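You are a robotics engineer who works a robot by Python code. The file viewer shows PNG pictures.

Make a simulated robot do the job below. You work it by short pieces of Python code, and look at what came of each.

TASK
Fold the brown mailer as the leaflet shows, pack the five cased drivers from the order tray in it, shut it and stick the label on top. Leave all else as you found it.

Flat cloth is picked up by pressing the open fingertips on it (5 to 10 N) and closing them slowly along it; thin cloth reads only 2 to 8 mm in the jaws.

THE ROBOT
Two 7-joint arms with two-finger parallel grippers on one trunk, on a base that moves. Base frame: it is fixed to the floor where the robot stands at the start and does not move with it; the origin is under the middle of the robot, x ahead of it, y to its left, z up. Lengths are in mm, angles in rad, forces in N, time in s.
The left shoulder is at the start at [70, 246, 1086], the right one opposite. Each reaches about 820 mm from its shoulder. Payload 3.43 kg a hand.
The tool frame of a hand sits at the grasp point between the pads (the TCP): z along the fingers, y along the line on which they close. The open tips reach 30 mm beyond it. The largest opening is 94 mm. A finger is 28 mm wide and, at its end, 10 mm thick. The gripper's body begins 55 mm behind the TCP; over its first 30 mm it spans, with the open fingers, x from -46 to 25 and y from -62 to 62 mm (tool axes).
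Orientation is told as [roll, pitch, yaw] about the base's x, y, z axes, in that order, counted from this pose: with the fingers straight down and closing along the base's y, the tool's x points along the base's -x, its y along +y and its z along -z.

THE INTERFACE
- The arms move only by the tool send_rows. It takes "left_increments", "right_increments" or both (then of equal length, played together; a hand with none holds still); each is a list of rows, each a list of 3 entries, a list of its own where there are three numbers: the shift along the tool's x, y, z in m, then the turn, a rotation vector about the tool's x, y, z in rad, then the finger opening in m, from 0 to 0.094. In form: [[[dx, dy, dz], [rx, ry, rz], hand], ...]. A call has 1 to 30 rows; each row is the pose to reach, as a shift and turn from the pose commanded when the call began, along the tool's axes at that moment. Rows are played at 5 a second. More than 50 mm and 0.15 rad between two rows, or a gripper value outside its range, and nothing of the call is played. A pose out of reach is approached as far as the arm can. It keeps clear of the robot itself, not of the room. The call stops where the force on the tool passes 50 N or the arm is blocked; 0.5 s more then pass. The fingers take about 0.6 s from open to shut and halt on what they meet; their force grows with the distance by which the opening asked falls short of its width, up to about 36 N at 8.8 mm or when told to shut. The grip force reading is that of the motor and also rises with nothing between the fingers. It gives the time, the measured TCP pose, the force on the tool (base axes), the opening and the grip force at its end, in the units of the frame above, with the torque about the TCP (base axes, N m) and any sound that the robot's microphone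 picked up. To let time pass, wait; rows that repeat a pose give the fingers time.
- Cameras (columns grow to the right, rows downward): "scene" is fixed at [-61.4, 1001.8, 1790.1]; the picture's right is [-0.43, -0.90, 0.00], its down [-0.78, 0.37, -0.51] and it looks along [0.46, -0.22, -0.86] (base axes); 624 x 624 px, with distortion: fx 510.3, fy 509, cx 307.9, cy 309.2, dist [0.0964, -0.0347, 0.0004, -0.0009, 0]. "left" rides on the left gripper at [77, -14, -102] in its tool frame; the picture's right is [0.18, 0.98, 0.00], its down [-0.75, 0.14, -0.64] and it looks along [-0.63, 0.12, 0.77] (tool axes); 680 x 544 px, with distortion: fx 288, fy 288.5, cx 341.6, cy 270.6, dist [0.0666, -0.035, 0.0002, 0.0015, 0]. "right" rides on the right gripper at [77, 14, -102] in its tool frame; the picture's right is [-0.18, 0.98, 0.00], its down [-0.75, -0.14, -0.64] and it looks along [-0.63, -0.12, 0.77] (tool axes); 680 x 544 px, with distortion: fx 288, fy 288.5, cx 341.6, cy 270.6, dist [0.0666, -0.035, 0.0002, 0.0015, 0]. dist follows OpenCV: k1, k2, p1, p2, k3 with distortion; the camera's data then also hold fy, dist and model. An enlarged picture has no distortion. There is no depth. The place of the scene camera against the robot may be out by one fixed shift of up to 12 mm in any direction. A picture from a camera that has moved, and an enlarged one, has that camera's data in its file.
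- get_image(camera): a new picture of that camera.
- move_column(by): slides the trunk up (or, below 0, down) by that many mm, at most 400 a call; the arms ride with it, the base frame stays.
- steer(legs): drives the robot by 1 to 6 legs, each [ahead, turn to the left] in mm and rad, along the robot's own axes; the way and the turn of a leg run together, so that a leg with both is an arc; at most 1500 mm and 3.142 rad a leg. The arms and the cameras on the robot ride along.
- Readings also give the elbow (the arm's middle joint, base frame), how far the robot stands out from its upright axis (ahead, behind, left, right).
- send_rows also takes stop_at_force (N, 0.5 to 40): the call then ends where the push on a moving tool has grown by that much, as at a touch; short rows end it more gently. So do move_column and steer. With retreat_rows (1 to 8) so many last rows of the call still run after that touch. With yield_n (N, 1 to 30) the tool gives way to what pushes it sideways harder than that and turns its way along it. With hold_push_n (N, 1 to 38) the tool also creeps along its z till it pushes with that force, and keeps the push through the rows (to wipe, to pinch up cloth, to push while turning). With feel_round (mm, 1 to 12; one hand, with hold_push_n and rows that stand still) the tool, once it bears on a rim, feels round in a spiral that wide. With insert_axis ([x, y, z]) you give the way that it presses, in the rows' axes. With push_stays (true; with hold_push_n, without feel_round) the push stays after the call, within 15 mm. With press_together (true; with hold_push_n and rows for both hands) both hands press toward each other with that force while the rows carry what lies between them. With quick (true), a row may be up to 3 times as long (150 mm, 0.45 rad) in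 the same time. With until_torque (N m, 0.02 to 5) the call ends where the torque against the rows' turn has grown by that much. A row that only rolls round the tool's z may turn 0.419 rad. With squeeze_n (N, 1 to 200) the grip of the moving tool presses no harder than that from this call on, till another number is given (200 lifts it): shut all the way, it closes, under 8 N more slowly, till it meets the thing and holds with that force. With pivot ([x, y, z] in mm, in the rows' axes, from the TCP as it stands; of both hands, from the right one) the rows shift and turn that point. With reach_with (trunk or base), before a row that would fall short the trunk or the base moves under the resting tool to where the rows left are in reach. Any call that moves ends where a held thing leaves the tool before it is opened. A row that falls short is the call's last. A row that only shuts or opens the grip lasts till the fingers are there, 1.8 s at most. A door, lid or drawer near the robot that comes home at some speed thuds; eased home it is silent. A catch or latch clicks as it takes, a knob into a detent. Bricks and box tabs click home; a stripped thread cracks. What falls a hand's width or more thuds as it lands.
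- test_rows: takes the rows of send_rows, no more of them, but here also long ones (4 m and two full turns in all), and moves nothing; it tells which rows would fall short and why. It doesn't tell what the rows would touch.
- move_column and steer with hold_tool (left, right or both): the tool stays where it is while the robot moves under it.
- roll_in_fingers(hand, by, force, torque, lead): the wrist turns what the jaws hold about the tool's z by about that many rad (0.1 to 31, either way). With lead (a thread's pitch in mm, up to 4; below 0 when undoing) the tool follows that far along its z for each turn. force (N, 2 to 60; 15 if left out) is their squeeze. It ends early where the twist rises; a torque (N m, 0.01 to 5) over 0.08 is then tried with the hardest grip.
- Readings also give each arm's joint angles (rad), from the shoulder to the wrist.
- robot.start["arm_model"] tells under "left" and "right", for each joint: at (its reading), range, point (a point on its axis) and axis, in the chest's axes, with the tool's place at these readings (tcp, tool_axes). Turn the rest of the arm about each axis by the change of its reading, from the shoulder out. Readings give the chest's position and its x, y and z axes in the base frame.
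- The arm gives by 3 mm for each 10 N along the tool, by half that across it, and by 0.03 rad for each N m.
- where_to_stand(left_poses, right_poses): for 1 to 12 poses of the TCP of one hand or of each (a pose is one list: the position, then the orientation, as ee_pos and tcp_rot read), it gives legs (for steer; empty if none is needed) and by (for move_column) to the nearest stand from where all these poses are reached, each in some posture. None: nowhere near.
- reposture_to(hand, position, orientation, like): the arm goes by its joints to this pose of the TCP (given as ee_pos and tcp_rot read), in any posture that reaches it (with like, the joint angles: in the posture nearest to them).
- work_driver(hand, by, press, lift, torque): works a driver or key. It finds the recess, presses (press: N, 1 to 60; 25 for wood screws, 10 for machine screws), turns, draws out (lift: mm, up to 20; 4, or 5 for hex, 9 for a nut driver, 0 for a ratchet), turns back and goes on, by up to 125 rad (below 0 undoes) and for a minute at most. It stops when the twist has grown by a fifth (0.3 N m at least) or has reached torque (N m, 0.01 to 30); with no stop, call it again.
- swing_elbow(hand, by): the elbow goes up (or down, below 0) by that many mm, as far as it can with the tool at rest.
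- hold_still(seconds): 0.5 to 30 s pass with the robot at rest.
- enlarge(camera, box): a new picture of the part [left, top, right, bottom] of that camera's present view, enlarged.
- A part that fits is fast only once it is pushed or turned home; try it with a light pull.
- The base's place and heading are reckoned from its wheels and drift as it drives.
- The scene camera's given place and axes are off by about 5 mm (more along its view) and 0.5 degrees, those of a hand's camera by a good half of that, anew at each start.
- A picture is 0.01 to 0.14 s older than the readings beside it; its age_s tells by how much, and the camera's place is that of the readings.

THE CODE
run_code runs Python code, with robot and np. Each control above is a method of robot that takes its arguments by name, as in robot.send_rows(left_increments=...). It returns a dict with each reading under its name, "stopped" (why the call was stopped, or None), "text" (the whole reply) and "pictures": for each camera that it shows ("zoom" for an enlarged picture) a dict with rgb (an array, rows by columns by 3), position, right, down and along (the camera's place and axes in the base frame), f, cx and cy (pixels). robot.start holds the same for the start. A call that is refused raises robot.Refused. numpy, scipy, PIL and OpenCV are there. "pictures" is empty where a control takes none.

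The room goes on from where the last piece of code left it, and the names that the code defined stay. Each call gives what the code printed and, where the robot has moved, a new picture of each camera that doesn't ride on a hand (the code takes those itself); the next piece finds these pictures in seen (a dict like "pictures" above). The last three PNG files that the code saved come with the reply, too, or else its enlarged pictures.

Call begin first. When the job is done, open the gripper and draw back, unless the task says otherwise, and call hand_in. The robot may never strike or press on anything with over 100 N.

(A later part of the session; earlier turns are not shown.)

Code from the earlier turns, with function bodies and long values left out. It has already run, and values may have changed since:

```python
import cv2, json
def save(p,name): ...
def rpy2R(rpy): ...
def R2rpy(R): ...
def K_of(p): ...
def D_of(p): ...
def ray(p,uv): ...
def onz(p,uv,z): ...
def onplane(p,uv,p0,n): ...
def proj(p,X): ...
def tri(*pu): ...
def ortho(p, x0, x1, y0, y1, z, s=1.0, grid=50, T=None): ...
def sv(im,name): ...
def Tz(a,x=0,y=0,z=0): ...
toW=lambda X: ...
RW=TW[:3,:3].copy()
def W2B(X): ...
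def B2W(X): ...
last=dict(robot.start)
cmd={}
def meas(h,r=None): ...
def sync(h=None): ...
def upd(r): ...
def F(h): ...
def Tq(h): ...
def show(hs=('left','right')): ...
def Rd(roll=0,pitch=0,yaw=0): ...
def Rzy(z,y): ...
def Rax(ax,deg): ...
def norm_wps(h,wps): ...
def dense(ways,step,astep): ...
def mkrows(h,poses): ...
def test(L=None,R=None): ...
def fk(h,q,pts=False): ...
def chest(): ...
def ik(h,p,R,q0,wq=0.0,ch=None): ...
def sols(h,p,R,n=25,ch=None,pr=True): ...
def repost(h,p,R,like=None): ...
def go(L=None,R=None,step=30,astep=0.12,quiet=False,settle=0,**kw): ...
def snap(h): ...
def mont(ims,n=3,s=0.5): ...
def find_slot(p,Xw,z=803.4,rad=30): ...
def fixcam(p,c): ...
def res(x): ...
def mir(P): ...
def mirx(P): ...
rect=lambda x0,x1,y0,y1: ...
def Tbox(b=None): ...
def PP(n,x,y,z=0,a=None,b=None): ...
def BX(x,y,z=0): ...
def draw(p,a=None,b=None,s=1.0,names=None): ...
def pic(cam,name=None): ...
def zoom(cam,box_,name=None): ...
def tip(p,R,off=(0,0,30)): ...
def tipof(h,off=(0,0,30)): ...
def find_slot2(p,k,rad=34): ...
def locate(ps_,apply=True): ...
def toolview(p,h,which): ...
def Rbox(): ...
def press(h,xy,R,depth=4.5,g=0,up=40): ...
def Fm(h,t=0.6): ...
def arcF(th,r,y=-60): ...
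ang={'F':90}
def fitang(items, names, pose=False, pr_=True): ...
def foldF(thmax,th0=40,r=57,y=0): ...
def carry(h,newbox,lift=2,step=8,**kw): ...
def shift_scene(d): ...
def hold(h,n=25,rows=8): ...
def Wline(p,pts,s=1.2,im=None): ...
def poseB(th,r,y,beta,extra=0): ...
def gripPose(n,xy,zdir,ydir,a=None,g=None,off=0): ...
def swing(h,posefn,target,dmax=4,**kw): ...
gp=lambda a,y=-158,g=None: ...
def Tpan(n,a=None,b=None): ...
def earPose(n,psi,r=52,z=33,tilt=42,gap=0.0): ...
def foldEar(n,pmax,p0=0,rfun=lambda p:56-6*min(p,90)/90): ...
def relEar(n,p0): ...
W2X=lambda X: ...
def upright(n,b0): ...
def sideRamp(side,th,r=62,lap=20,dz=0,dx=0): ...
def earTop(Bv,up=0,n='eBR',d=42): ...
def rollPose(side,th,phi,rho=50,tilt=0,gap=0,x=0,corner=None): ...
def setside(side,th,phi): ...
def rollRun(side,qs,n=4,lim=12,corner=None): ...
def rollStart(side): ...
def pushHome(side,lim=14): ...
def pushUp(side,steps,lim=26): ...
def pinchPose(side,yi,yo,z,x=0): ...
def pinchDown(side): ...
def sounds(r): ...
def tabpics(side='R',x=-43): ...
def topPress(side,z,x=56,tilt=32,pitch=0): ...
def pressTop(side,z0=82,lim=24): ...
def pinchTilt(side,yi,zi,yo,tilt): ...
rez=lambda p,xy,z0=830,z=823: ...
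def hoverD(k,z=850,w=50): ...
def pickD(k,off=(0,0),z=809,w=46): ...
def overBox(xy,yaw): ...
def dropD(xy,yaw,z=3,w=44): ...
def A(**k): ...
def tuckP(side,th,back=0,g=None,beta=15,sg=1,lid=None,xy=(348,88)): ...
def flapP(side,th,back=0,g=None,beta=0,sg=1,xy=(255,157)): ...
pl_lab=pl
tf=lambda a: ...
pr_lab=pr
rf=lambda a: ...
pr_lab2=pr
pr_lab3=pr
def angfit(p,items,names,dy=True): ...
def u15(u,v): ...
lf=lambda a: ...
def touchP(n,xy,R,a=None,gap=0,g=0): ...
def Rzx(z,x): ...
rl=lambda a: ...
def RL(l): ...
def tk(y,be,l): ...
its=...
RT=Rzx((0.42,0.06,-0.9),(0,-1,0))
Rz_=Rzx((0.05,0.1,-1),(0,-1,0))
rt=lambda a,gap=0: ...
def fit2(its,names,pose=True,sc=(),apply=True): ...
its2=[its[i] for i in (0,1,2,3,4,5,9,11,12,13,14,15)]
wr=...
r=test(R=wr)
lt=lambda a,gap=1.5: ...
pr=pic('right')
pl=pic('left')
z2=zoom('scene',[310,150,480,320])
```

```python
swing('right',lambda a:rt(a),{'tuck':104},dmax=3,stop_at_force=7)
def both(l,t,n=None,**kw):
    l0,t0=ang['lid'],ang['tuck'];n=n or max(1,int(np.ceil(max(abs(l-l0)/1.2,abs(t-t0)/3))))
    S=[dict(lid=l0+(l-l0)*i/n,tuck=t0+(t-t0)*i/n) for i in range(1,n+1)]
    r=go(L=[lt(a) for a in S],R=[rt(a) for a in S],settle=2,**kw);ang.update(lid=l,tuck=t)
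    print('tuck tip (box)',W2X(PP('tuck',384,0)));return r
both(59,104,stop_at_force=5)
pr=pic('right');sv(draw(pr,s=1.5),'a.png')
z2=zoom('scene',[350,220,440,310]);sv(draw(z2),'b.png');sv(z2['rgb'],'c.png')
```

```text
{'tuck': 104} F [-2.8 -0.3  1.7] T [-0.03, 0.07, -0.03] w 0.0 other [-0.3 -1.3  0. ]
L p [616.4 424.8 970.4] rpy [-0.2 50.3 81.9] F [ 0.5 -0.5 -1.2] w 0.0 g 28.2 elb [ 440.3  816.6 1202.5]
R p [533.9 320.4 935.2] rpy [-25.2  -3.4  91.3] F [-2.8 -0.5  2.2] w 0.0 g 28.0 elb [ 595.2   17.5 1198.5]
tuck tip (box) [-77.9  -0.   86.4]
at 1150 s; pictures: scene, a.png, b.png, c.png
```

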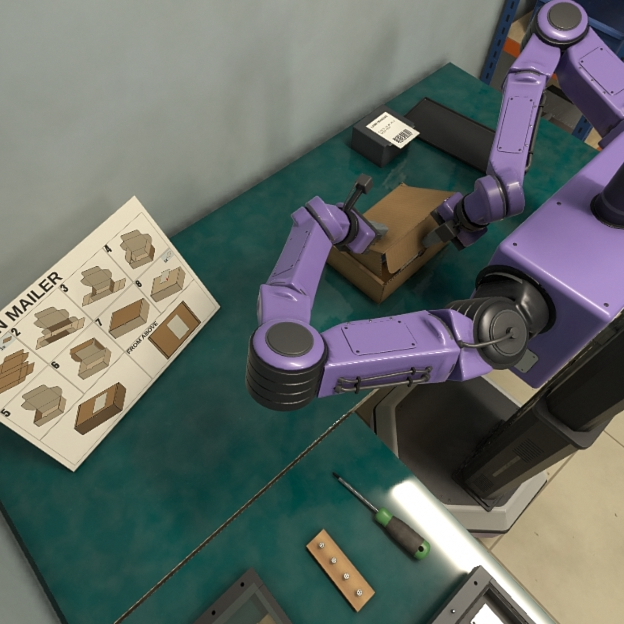

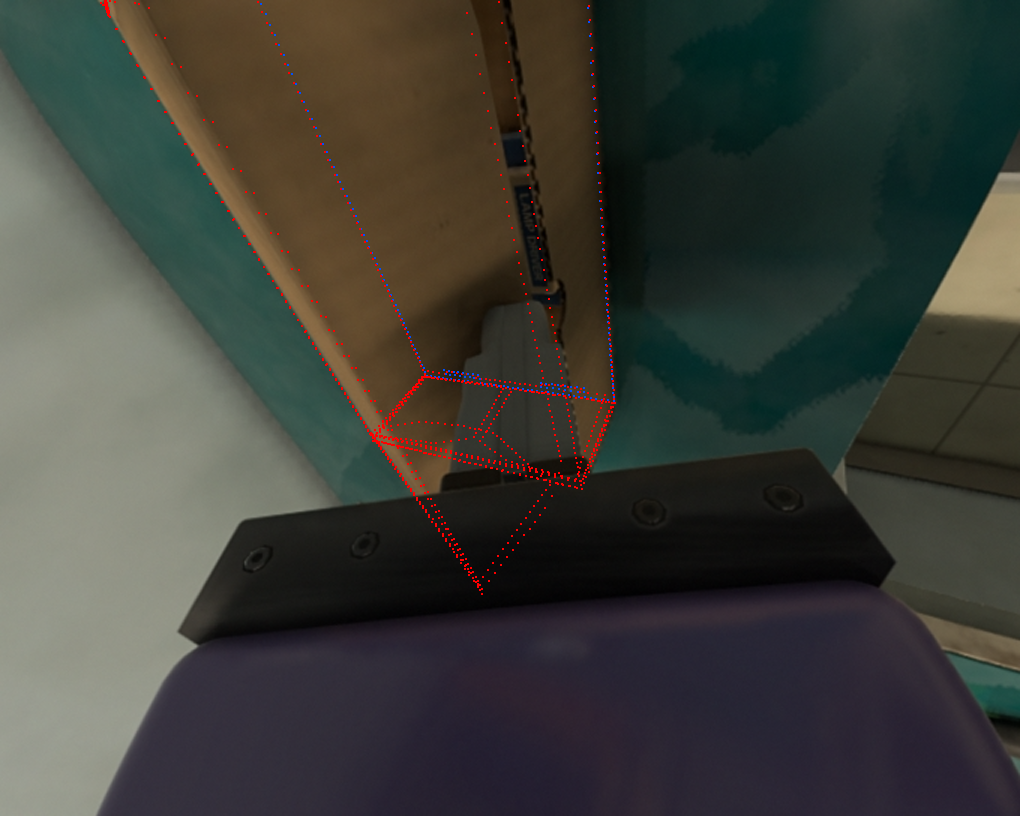

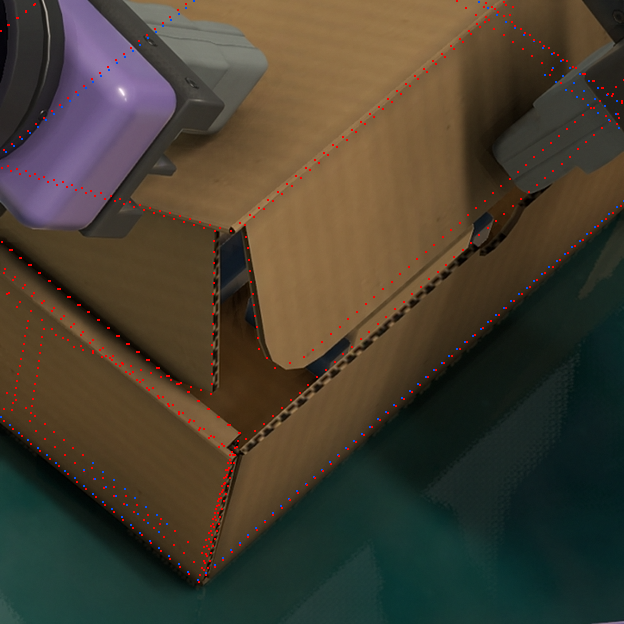

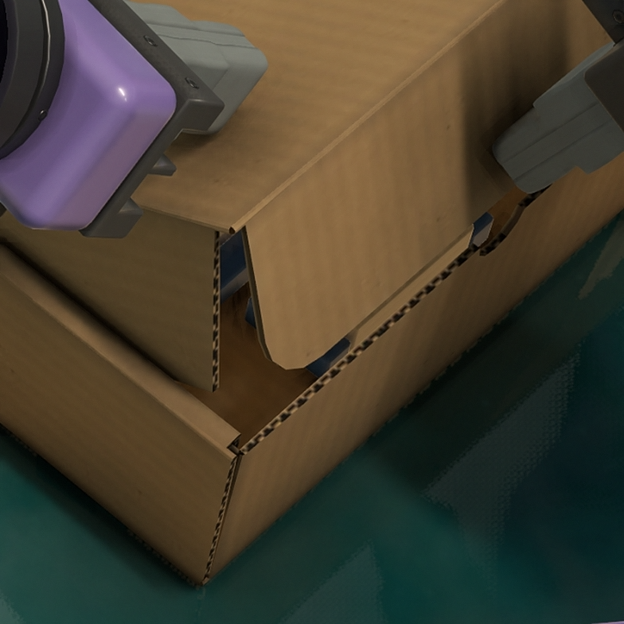

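```python
both(62,105,stop_at_force=4)
z=zoom('right',[290,0,430,240],'a.png')
z2=zoom('scene',[350,220,440,310]);sv(draw(z2),'b.png')
```

```text
L p [612.3 423.6 964.7] rpy [-0.3 50.3 81.9] F [-0.3 -0.7 -0.1] w 0.0 g 28.2 elb [ 438.1  816.4 1199.7]
R p [534.8 321.6 928.3] rpy [-25.1  -3.3  91.4] F [-3.8 -0.2  0.8] w 0.0 g 28.0 elb [ 594.6   17.3 1196.8]
tuck tip (box) [-77.1  -0.   77.9]
at 1151 s; pictures: scene, a.png, b.png
```

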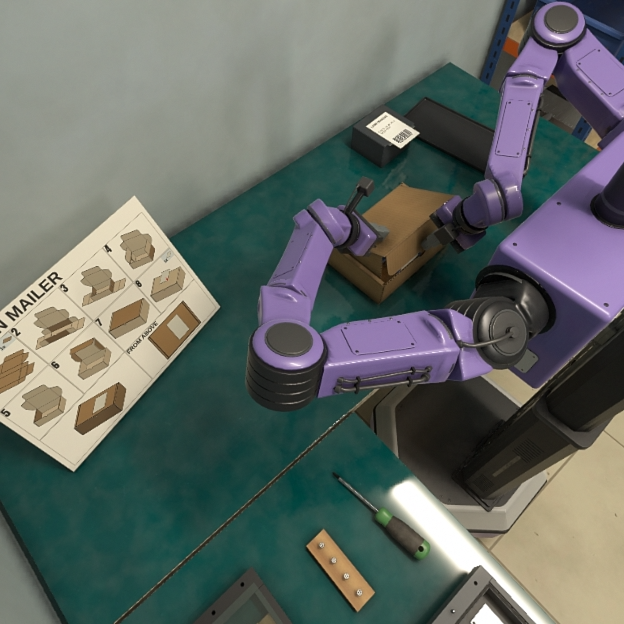

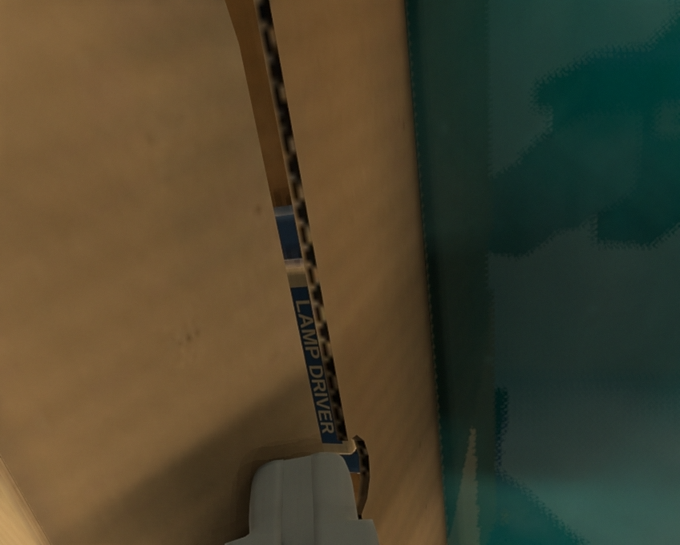

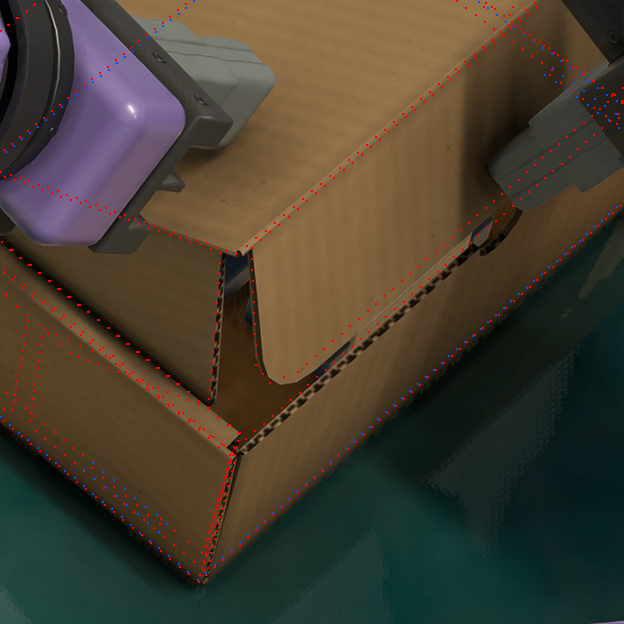

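```python
both(65.5,105,stop_at_force=4)
z=zoom('right',[290,0,430,240],'a.png')
z2=zoom('scene',[350,220,440,310]);sv(draw(z2),'b.png')
```

```text
L p [608.5 424.2 958.6] rpy [-0.1 50.4 82. ] F [ 0.3 -0.2 -0.1] w 0.0 g 28.2 elb [ 439.6  818.2 1196.3]
R p [533.6 320.8 917.6] rpy [-25.   -3.4  91.3] F [-1.8  0.3  1.5] w 0.0 g 27.7 elb [ 596.5   18.9 1185.5]
tuck tip (box) [-76.9  -0.   68.4]
at 1153 s; pictures: scene, a.png, b.png
```

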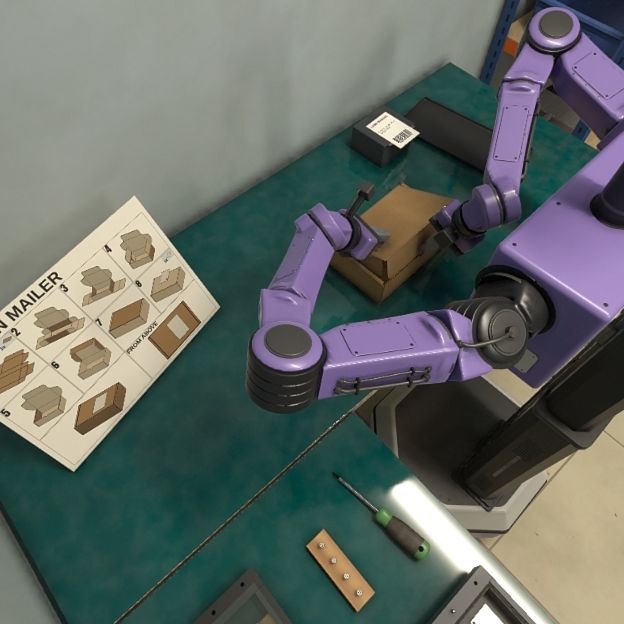

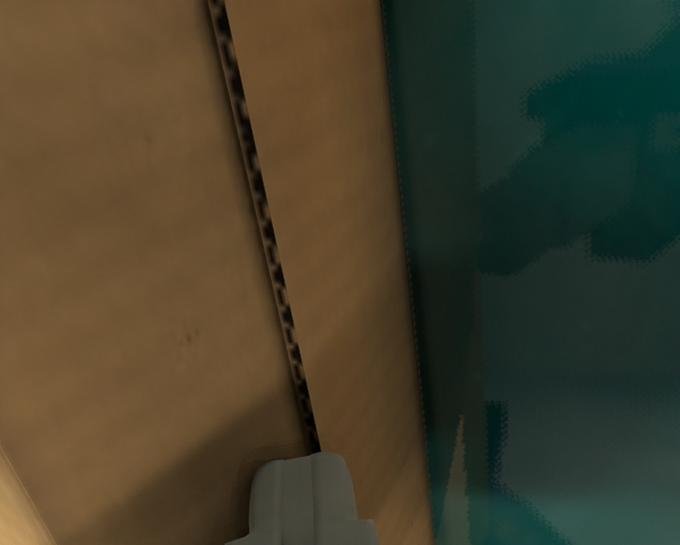

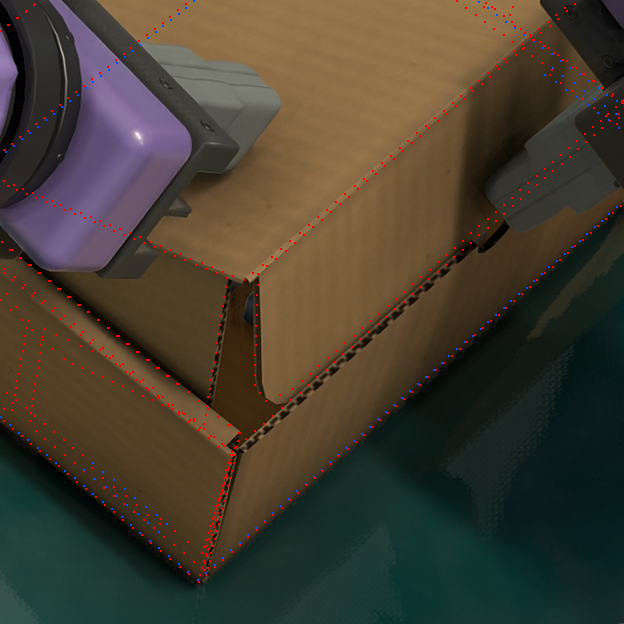

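```python
swing('left',lt,{'lid':68},dmax=1,stop_at_force=6)
p,R=cmd['right']
go(R=[(p+np.array([-8,0,2]),R),(p+np.array([-25,0,25]),R)],step=4,settle=1)
ang['tuck']=100
swing('left',lt,{'lid':76},dmax=1.2,stop_at_force=8)
pr=pic('right');sv(draw(pr,s=1.5),'a.png')
z2=zoom('scene',[310,160,470,320]);sv(z2['rgb'],'b.png')
```

```text
{'lid': 68} F [ 1.5 -0.1  3.5] T [-0.07, 0.01, 0.03] w 0.0 other [-2.3  0.7 -1.6]
R p [509.3 321.  942.2] rpy [-25.1  -3.4  91.2] F [ 0.8  0.8 -0.7] w 0.0 g 27.8 elb [ 593.3   33.7 1208.7]
{'lid': 76} F [0.7 0.5 2.1] T [-0.04, 0.01, 0.04] w 0.0 other [-0.5 -0.4  0.2]
at 1158 s; pictures: scene, a.png, b.png
```

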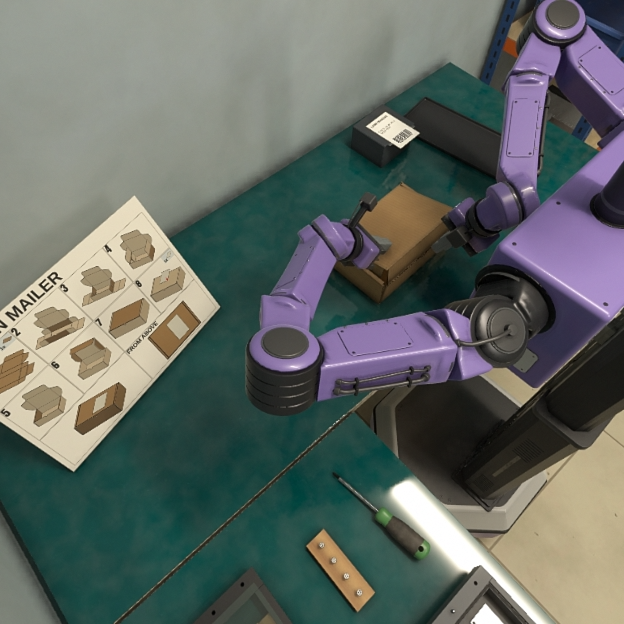

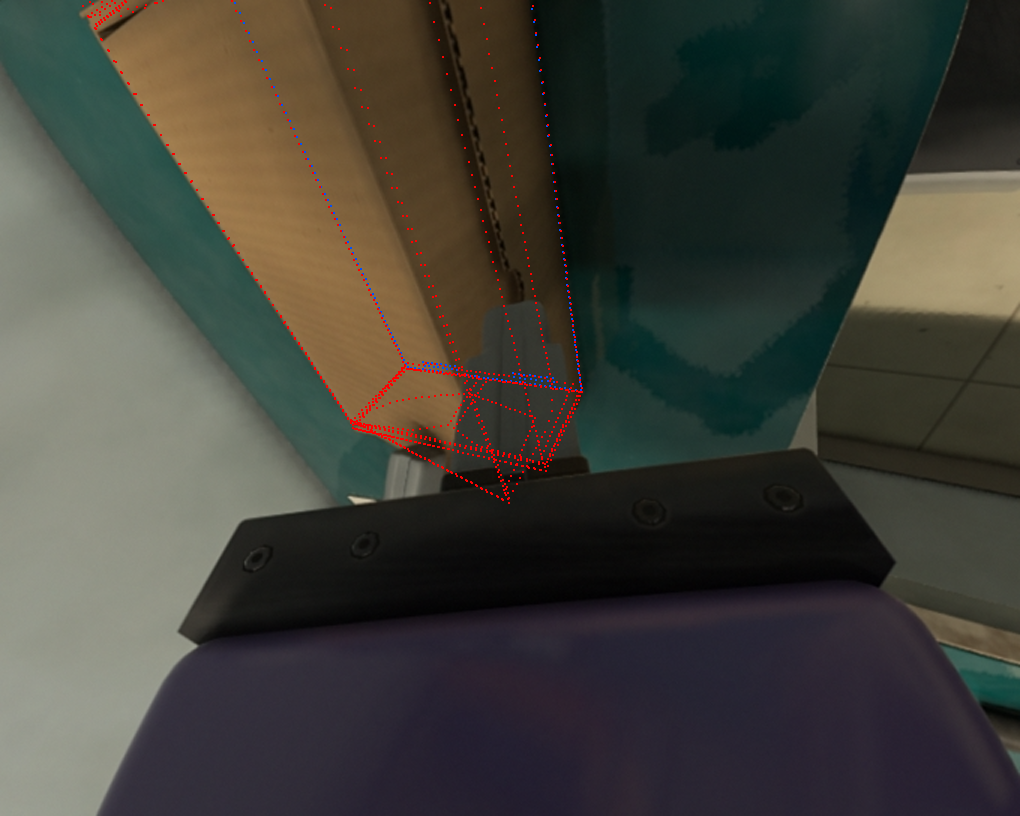

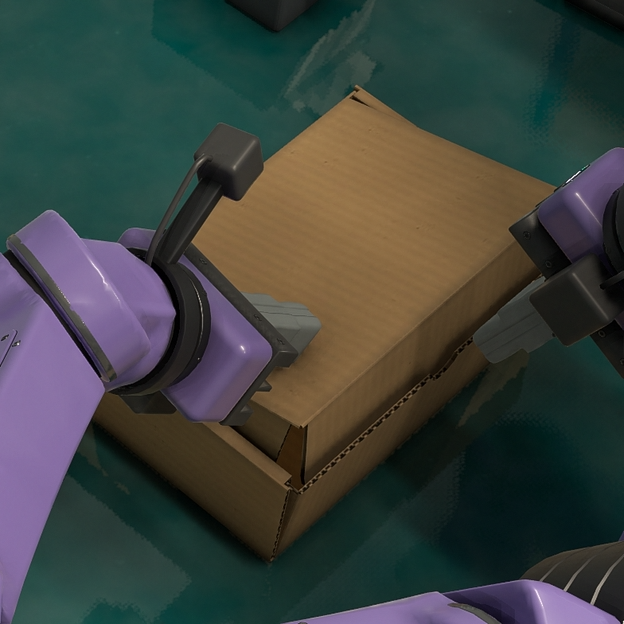

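```python
ang['tuck']=94
swing('left',lt,{'lid':85},dmax=1.2,stop_at_force=8)
for l in (87,88.5,90,91.5,93):
    r=swing('left',lt,{'lid':l},dmax=0.75,stop_at_force=5)
    print(W2X(tipof('left')))
    if r['stopped'] or F('left')[2]>7: break
pr=pic('right');sv(pr['rgb'],'a.png')
z2=zoom('scene',[310,160,470,320]);sv(z2['rgb'],'b.png')
```

```text
{'lid': 85} F [-0.9 -0.1  2. ] T [-0.05, 0.01, 0.0] w 0.0 other [ 0.6 -0.5  1. ]
{'lid': 87} F [ 1.  -0.8  2.2] T [-0.07, 0.04, -0.03] w 0.0 other [0.4 0.7 0.1]
[-39.3  75.5  92.7]
{'lid': 88} F [ 0.1 -0.   1.1] T [-0.02, -0.0, -0.06] w 0.0 other [-0.2  0.3  0.5]
[-40.3  73.2  90.2]
{'lid': 90} F [-0.4  0.7  0.8] T [-0.03, 0.02, -0.04] w 0.0 other [-0.2  0.2  0.2]
[-39.6  73.2  87.8]
{'lid': 92} F [-0.8 -0.1  1.7] T [-0.02, 0.02, 0.01] w 0.0 other [0.2 0.5 0.5]
[-40.6  74.8  84.1]
{'lid': 93} F [-1.1  0.5  6.4] T [-0.09, -0.02, -0.03] w 0.0 other [-0.6  0.5  0.1]
[-39.3  74.4  82.4]
at 1165 s; pictures: scene, a.png, b.png
```

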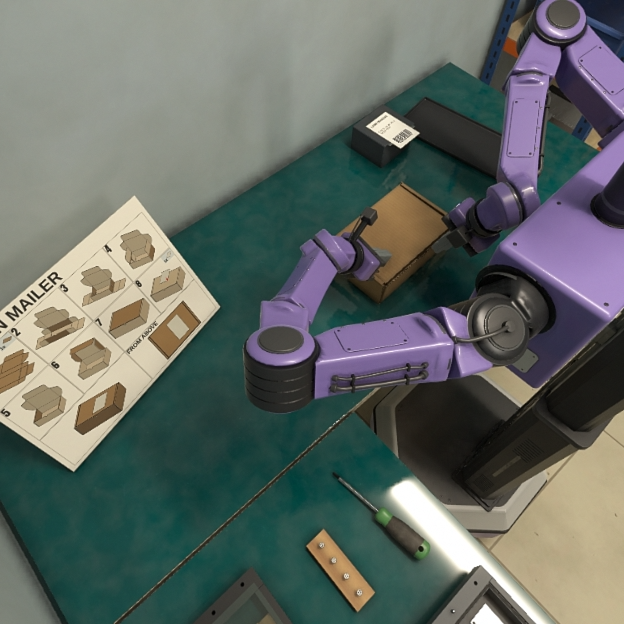

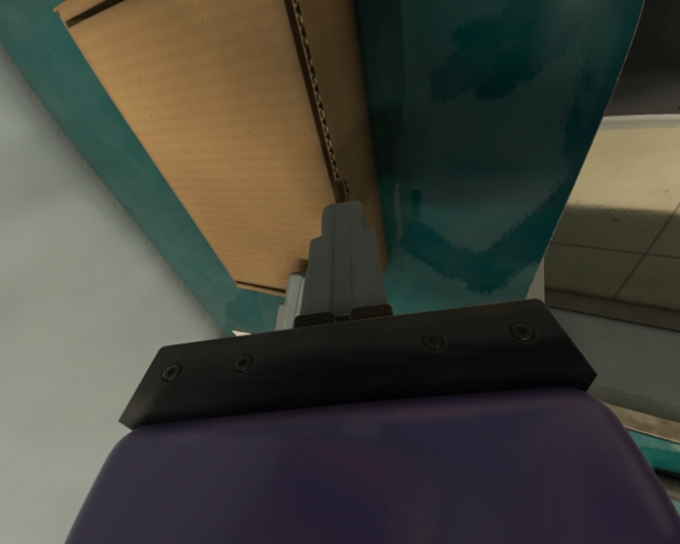

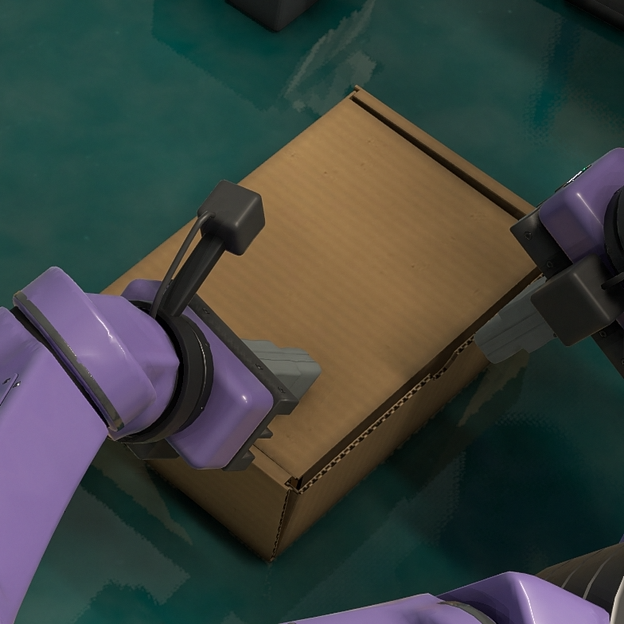

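```python
p,R=cmd['left']
go(L=(p+np.array([0,0,14]),R),step=1.5,settle=2)
r=upd(robot.hold_still(seconds=2));print(F('left'))
z=zoom('right',[180,0,420,260],'a.png')
z2=zoom('scene',[310,160,470,320]);sv(z2['rgb'],'b.png')
```

```text
L p [592.9 424.3 917.4] rpy [-0.1 50.3 81.9] F [0.3 1.  0.8] w 0.0 g 28.5 elb [ 441.3  819.1 1180.9]
[-0.5 -0.6  0.1]
at 1169 s; pictures: scene, a.png, b.png
```

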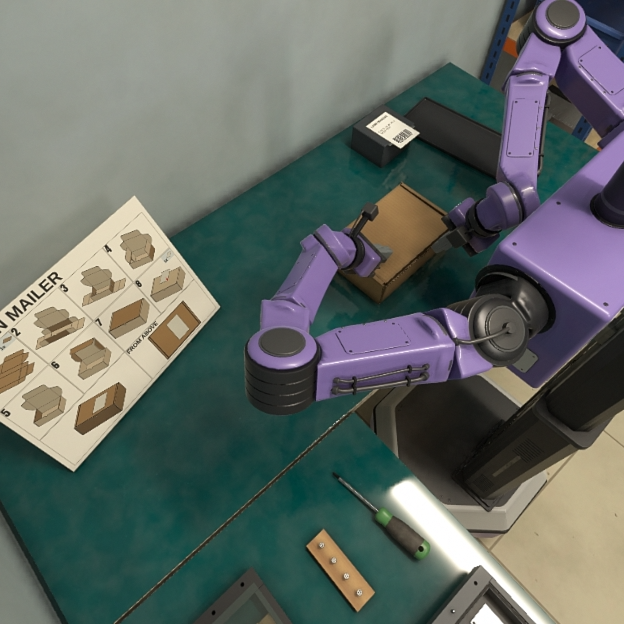

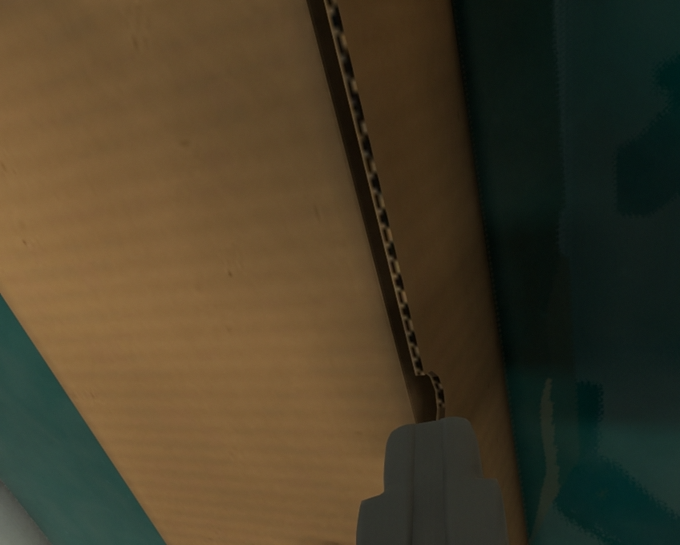

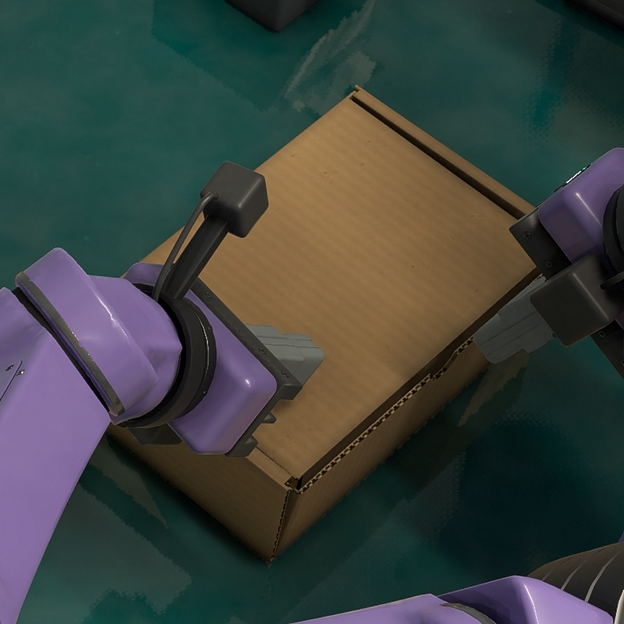

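```python
ang.update(lid=90.5,tuck=87,B=91)
p,R=cmd['left']
go(L=[(p+np.array([0,20,50]),R),(np.array([620,560,1000.]),R)],step=25)
wr=[(np.array([535,325,1010.]),RT,0),(np.array([585,235,1035.]),Rzx((0.15,0,-1),(0,-1,0)),0),(np.array([660,120,1030.]),Rz_,0)]
r=test(R=wr)
if 'every row' in r['text']: go(R=wr,step=25,settle=1)
print(last['right_joint angles'])
C={'nl':[(pr_lab2,u15(749,328)),(pr_lab3,u15(578,259)),(pl_lab,u15(436,211)),(pr_lab,u15(692,444))],
   'nr':[(pr_lab2,u15(945,348)),(pr_lab3,u15(653,206)),(pl_lab,u15(441,171))],
   'fr':[(pr_lab2,u15(974,129)),(pr_lab3,u15(550,110)),(pl_lab,u15(342,104))],
   'fl':[(pr_lab2,u15(793,135)),(pl_lab,u15(326,138)),(pr_lab,u15(1015,310))]}
LC={}
for k,v in C.items():
    X,e=tri(*v);LC[k]=B2W(X);print(k,LC[k],e)
z2=zoom('scene',[310,160,480,320]);sv(z2['rgb'],'b.png')
z3=zoom('scene',[340,90,440,180]);sv(z3['rgb'],'a.png')
```

```text
L p [619.2 561.8 998.6] rpy [-0.2 50.5 81.9] F [-0.6 -0.4 -1.1] w 0.0 g 28.0 elb [ 338.4  854.9 1136. ]
every row is in reach
R p [ 659.2  118.1 1030. ] rpy [-2.7 -6.1 90.1] F [-0.7 -0.3 -0.3] w 0.0 g 27.4 elb [ 465.1 -173.6 1162.8]
[1.712, 1.129, 1.674, 2.168, -0.735, -1.97, 0.145]
nl [793.9 122.7 878.4] [1.9, 2.4, 1.5, 0.2]
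nr [797.6  47.5 877.8] [2.4, 2.1, 2.0]
fr [911.4  51.1 876.5] [2.2, 1.9, 1.0]
fl [906.6 125.5 879. ] [2.2, 3.0, 1.1]
at 1175 s; pictures: scene, b.png, a.png
```

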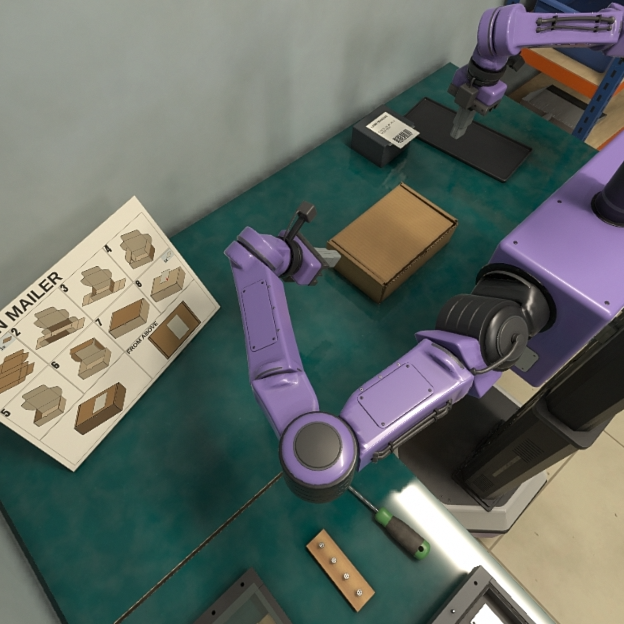

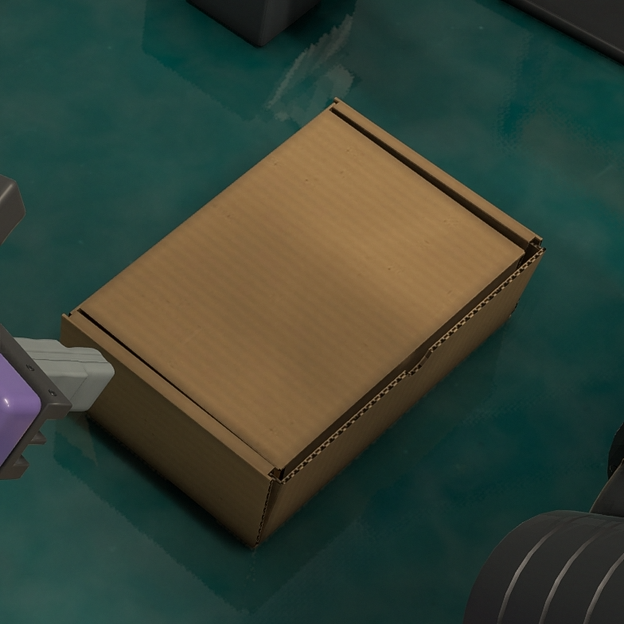

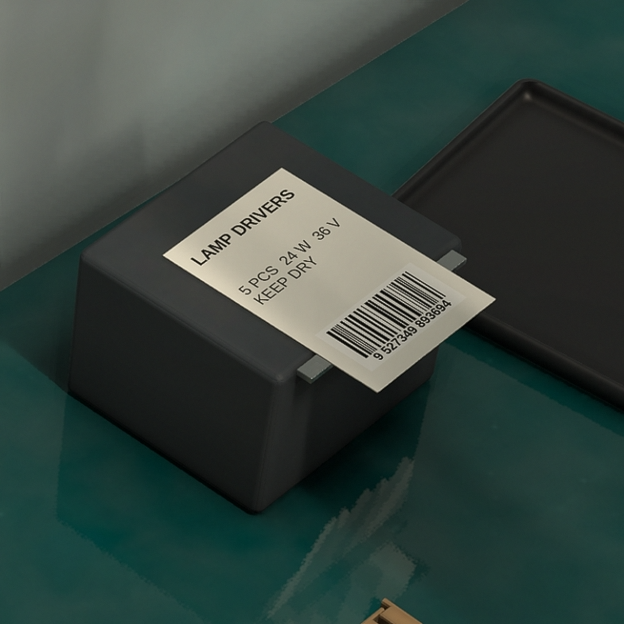

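```python
def RH(pitch=0,yaw=0,up=1):
    z=Rax([0,0,1],yaw)@np.array([np.cos(np.radians(pitch)),0,-np.sin(np.radians(pitch))]);return Rzy(z,(0,0,up))
for up in (1,-1):
    R=RH(0,1.7,up);R2=RH(10,0.7,up)
    Rmid=Rzx((0.7,0,-0.7),(0,up,0))
    w=[(np.array([720,90,1000.]),Rd(0,0,0 if up==1 else 90),30),(np.array([740,85,950.]),Rmid,30),(tip([770,85,878],R),R,30),(tip([812,85,878],R),R),(tip([700,85,920],R),R),(tip([600,328,930],R2),R2),(tip([590,328,892],R2),R2),(tip([555,328,895],R2),R2)]
    print(up);_=test(R=w)
    print(robot.where_to_stand(right_poses=[list(W2B(x[0]))+list(R2rpy(RW@x[1])) for x in w[2:]])['text'])
print({k:v for k,v in last.items() if 'stands' in k or 'chest' in k})
```

```text
1
right hand would fall short: row 6, 7, 8 (row 6: the arm would meet the robot's body; short by 108.0 mm and 0.105 rad; the last pose is in reach with the trunk moved by 50.0 mm; with reach_with the robot looks for a place from which the rows are in reach)
legs: []
by: 100.0
-1
right hand would fall short: row 6, 7, 8 (row 6: the arm would meet the robot's body; short by 107.0 mm and 0.07 rad; the last pose is in reach with the trunk moved by 50.0 mm; with reach_with the robot looks for a place from which the rows are in reach)
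legs: []
by: 100.0
{'stands out': [462.0, 272.0, 601.0, 563.0], 'chest position': [133.1, 376.7, 1137.8], 'chest axes': [[0.9474, 0.3201, -0.0002], [-0.3201, 0.9474, 0.0002], [0.0002, -0.0001, 1.0]]}
at 1175 s; pictures: scene
```

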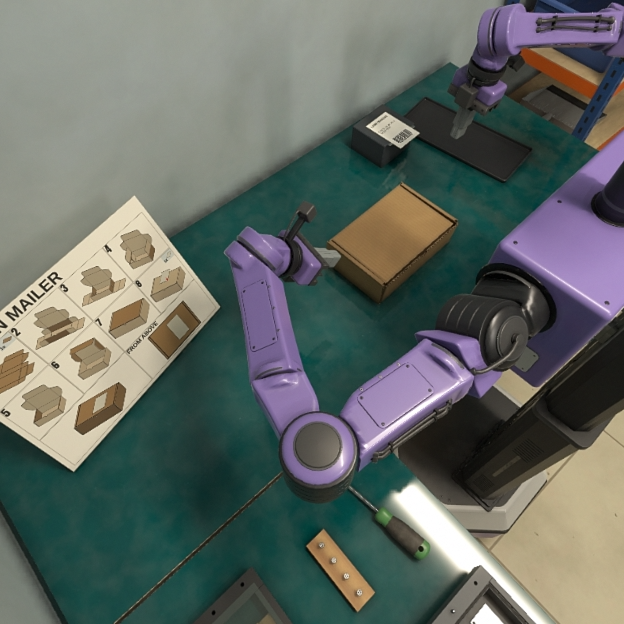

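```python
w=[(np.array([700,480,1020.]),Rd(0,0,0),60)]
r=test(L=w)
if 'every row' in r['text']: go(L=w,settle=1)
r=upd(robot.steer(legs=[[-130,0]]));sync();print(r['stopped']);show()
print(B2W(np.array(last['chest position'])))
z2=zoom('scene',[310,160,480,320]);sv(draw(z2),'b.png')
pl=pic('left');sv(draw(pl,s=1.5),'c.png')
```

```text
every row is in reach
L p [ 698.7  479.2 1019.5] rpy [ 0.3  0.1 -0.2] F [-0.4  0.5 -0.2] w 60.4 g 0.1 elb [ 488.6  725.6 1299.9]
None
L p [ 564.4  479.7 1020.9] rpy [ 0.2 -0.2  0.3] F [-0.1  1.  -0.8] w 60.4 g 0.1 elb [ 355.9  726.  1300.7]
R p [ 527.2  118.3 1031.4] rpy [-2.8 -5.9 90.3] F [-0.5  0.7  0.2] w 0.0 g 28.1 elb [ 340.1 -174.6 1163. ]
[ 108.6  315.3 1136.9]
at 1179 s; pictures: scene, b.png, c.png
```

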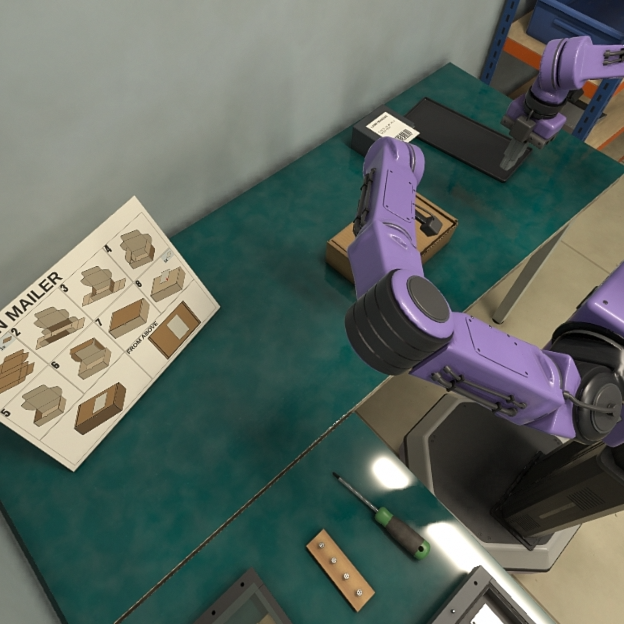

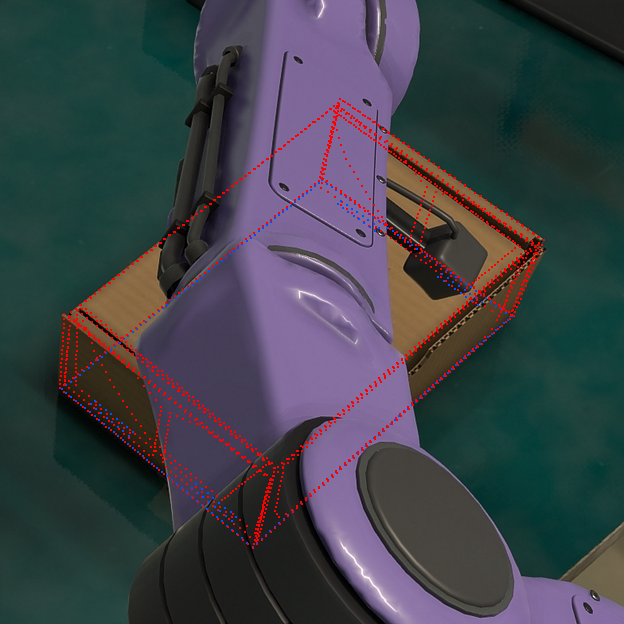

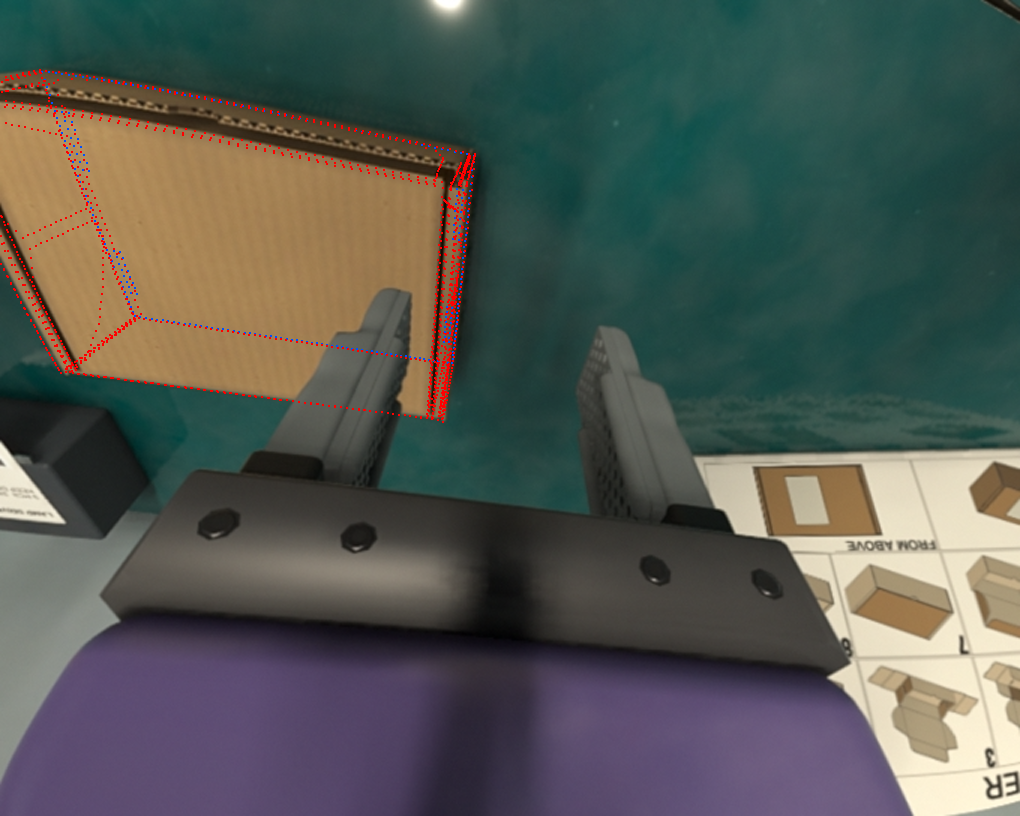

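```python
zl=zoom('left',[485,290,605,375],'a.png')
zs=zoom('scene',[135,285,215,375],'b.png')
zs2=zoom('scene',[65,370,140,445],'c.png')
```

```text
at 1179 s; pictures: a.png, b.png, c.png
```

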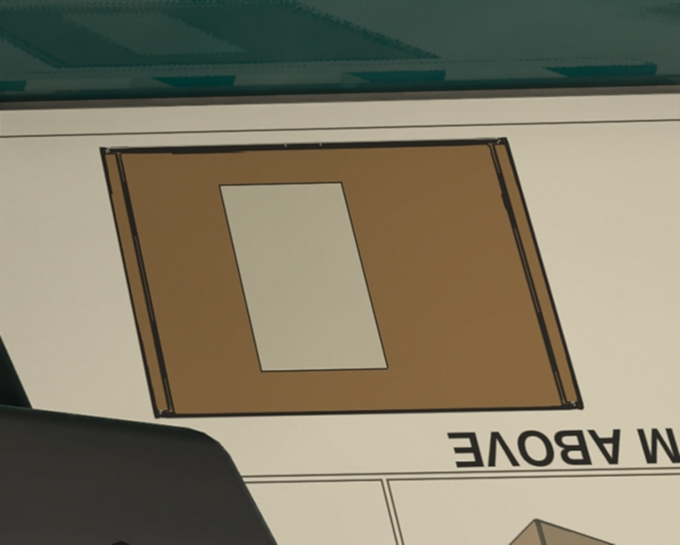

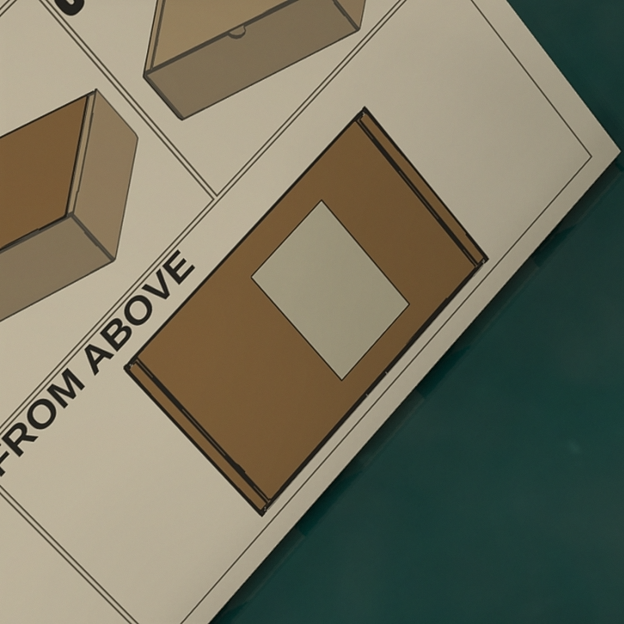

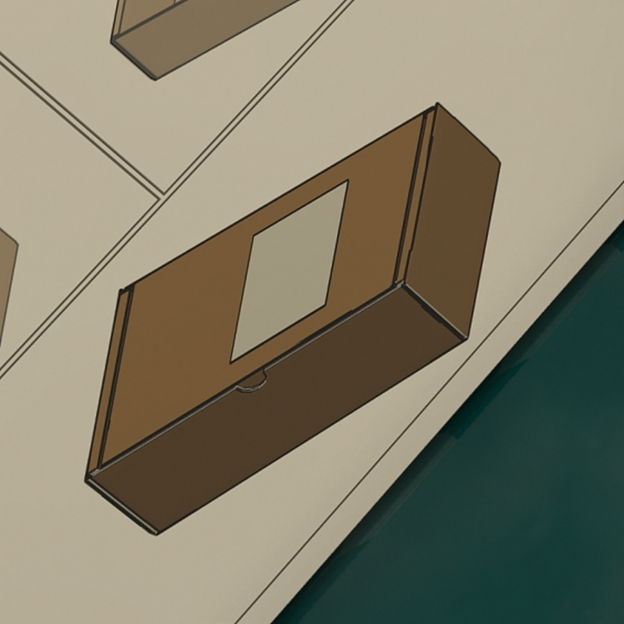

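```python
dst=np.float32([[-82,-127],[-82,127],[82,127],[82,-127]])
for src,lab in [([[100.5,147.5],[508,137.5],[582.5,408],[156,417]],[[219.5,185],[342,182.5],[388,369],[261.5,372]]),
                ([[487,260],[262,516],[125,368],[364,107.5]],[[409,303.5],[342,380.5],[251,277],[321.5,200.5]])]:
    H=cv2.getPerspectiveTransform(np.float32(src),dst);q=cv2.perspectiveTransform(np.float32([lab]),H)[0];print(q.round(1),q.mean(0))
```

```text
[[-56.6 -58.2]
 [-56.3  17.6]
 [ 56.9  17.8]
 [ 57.1 -58.2]] [  0.3 -20.3]
[[-56.  -59. ]
 [-56.8  17. ]
 [ 56.9  17.5]
 [ 56.4 -58.2]] [  0.1 -20.7]
at 1179 s; pictures: none, as the robot has not moved
```

```python
LT=(0.2,-20.5)
for up in (1,-1):
    R=RH(0,1.7,up);R2=RH(10,0.7,up)
    Rmid=Rzx((0.7,0,-0.7),(0,up,0))
    w=[(np.array([640,90,1000.]),Rd(0,0,0 if up==1 else 90),30),(np.array([700,85,950.]),Rmid,30),(tip([765,85,878],R),R,30),(tip([812,85,878],R),R),(tip([700,85,920],R),R),(tip([600,308,930],R2),R2),(tip([590,308,892],R2),R2),(tip([555,308,895],R2),R2)]
    print(up);_=test(R=w)
```

```text
1
every row is in reach
-1
every row is in reach
at 1179 s; pictures: scene
```

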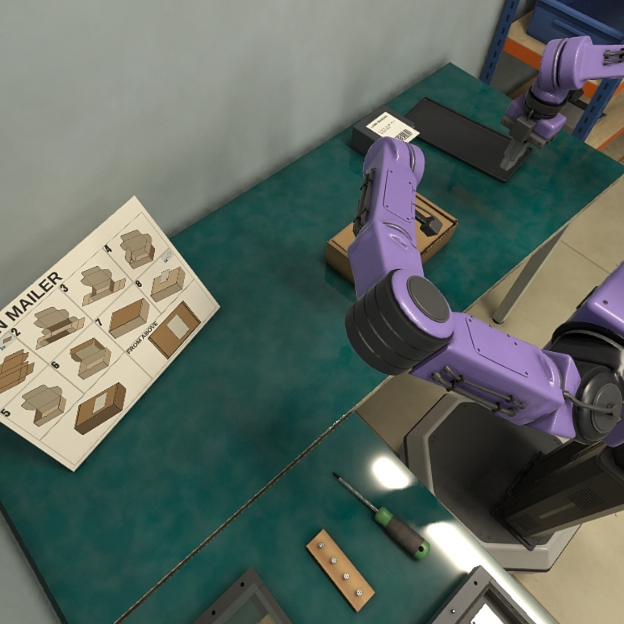

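```python
go(L=(np.array([600,600,1000.]),Rzx((0.0,-0.6,-0.8),(0,0,1)),60),R=[(np.array([680,80,1000.]),Rd(0,0,90),40)],quiet=True)
go(R=[(np.array([790,95,975.]),Rzx((0.3,0.1,-0.95),(0,-1,0)),40)],settle=2)
pa=pic('right');sv(cv2.resize(pa['rgb'],None,fx=1.5,fy=1.5,interpolation=cv2.INTER_CUBIC),'a.png')
go(R=[(np.array([745,85,915.]),Rzx((0.9,0.0,-0.42),(0,-1,0)),40)],settle=2)
pb=pic('right');sv(cv2.resize(pb['rgb'],None,fx=1.5,fy=1.5,interpolation=cv2.INTER_CUBIC),'b.png')
for p in (pa,pb): print({k:((proj(p,W2B(v))[0]+0.5)*1.5).round() for k,v in LC.items()})
```

```text
R p [791.2  98.4 973.7] rpy [-17.7  -5.4  91.6] F [ 0.3 -0.2  0.9] w 40.1 g 0.1 elb [ 436.6  -72.4 1138.3]
R p [747.1  87.  913.3] rpy [-65.1  -0.2  89.8] F [ 0.2  0.3 -0.6] w 40.1 g 0.2 elb [ 359.6 -155.1 1080.6]
{'nl': array([579., 285.]), 'nr': array([553.,  93.]), 'fr': array([306., 143.]), 'fl': array([382., 294.])}
{'nl': array([560., 373.]), 'nr': array([530., 190.]), 'fr': array([440., 167.]), 'fl': array([474., 298.])}
at 1187 s; pictures: scene, a.png, b.png
```

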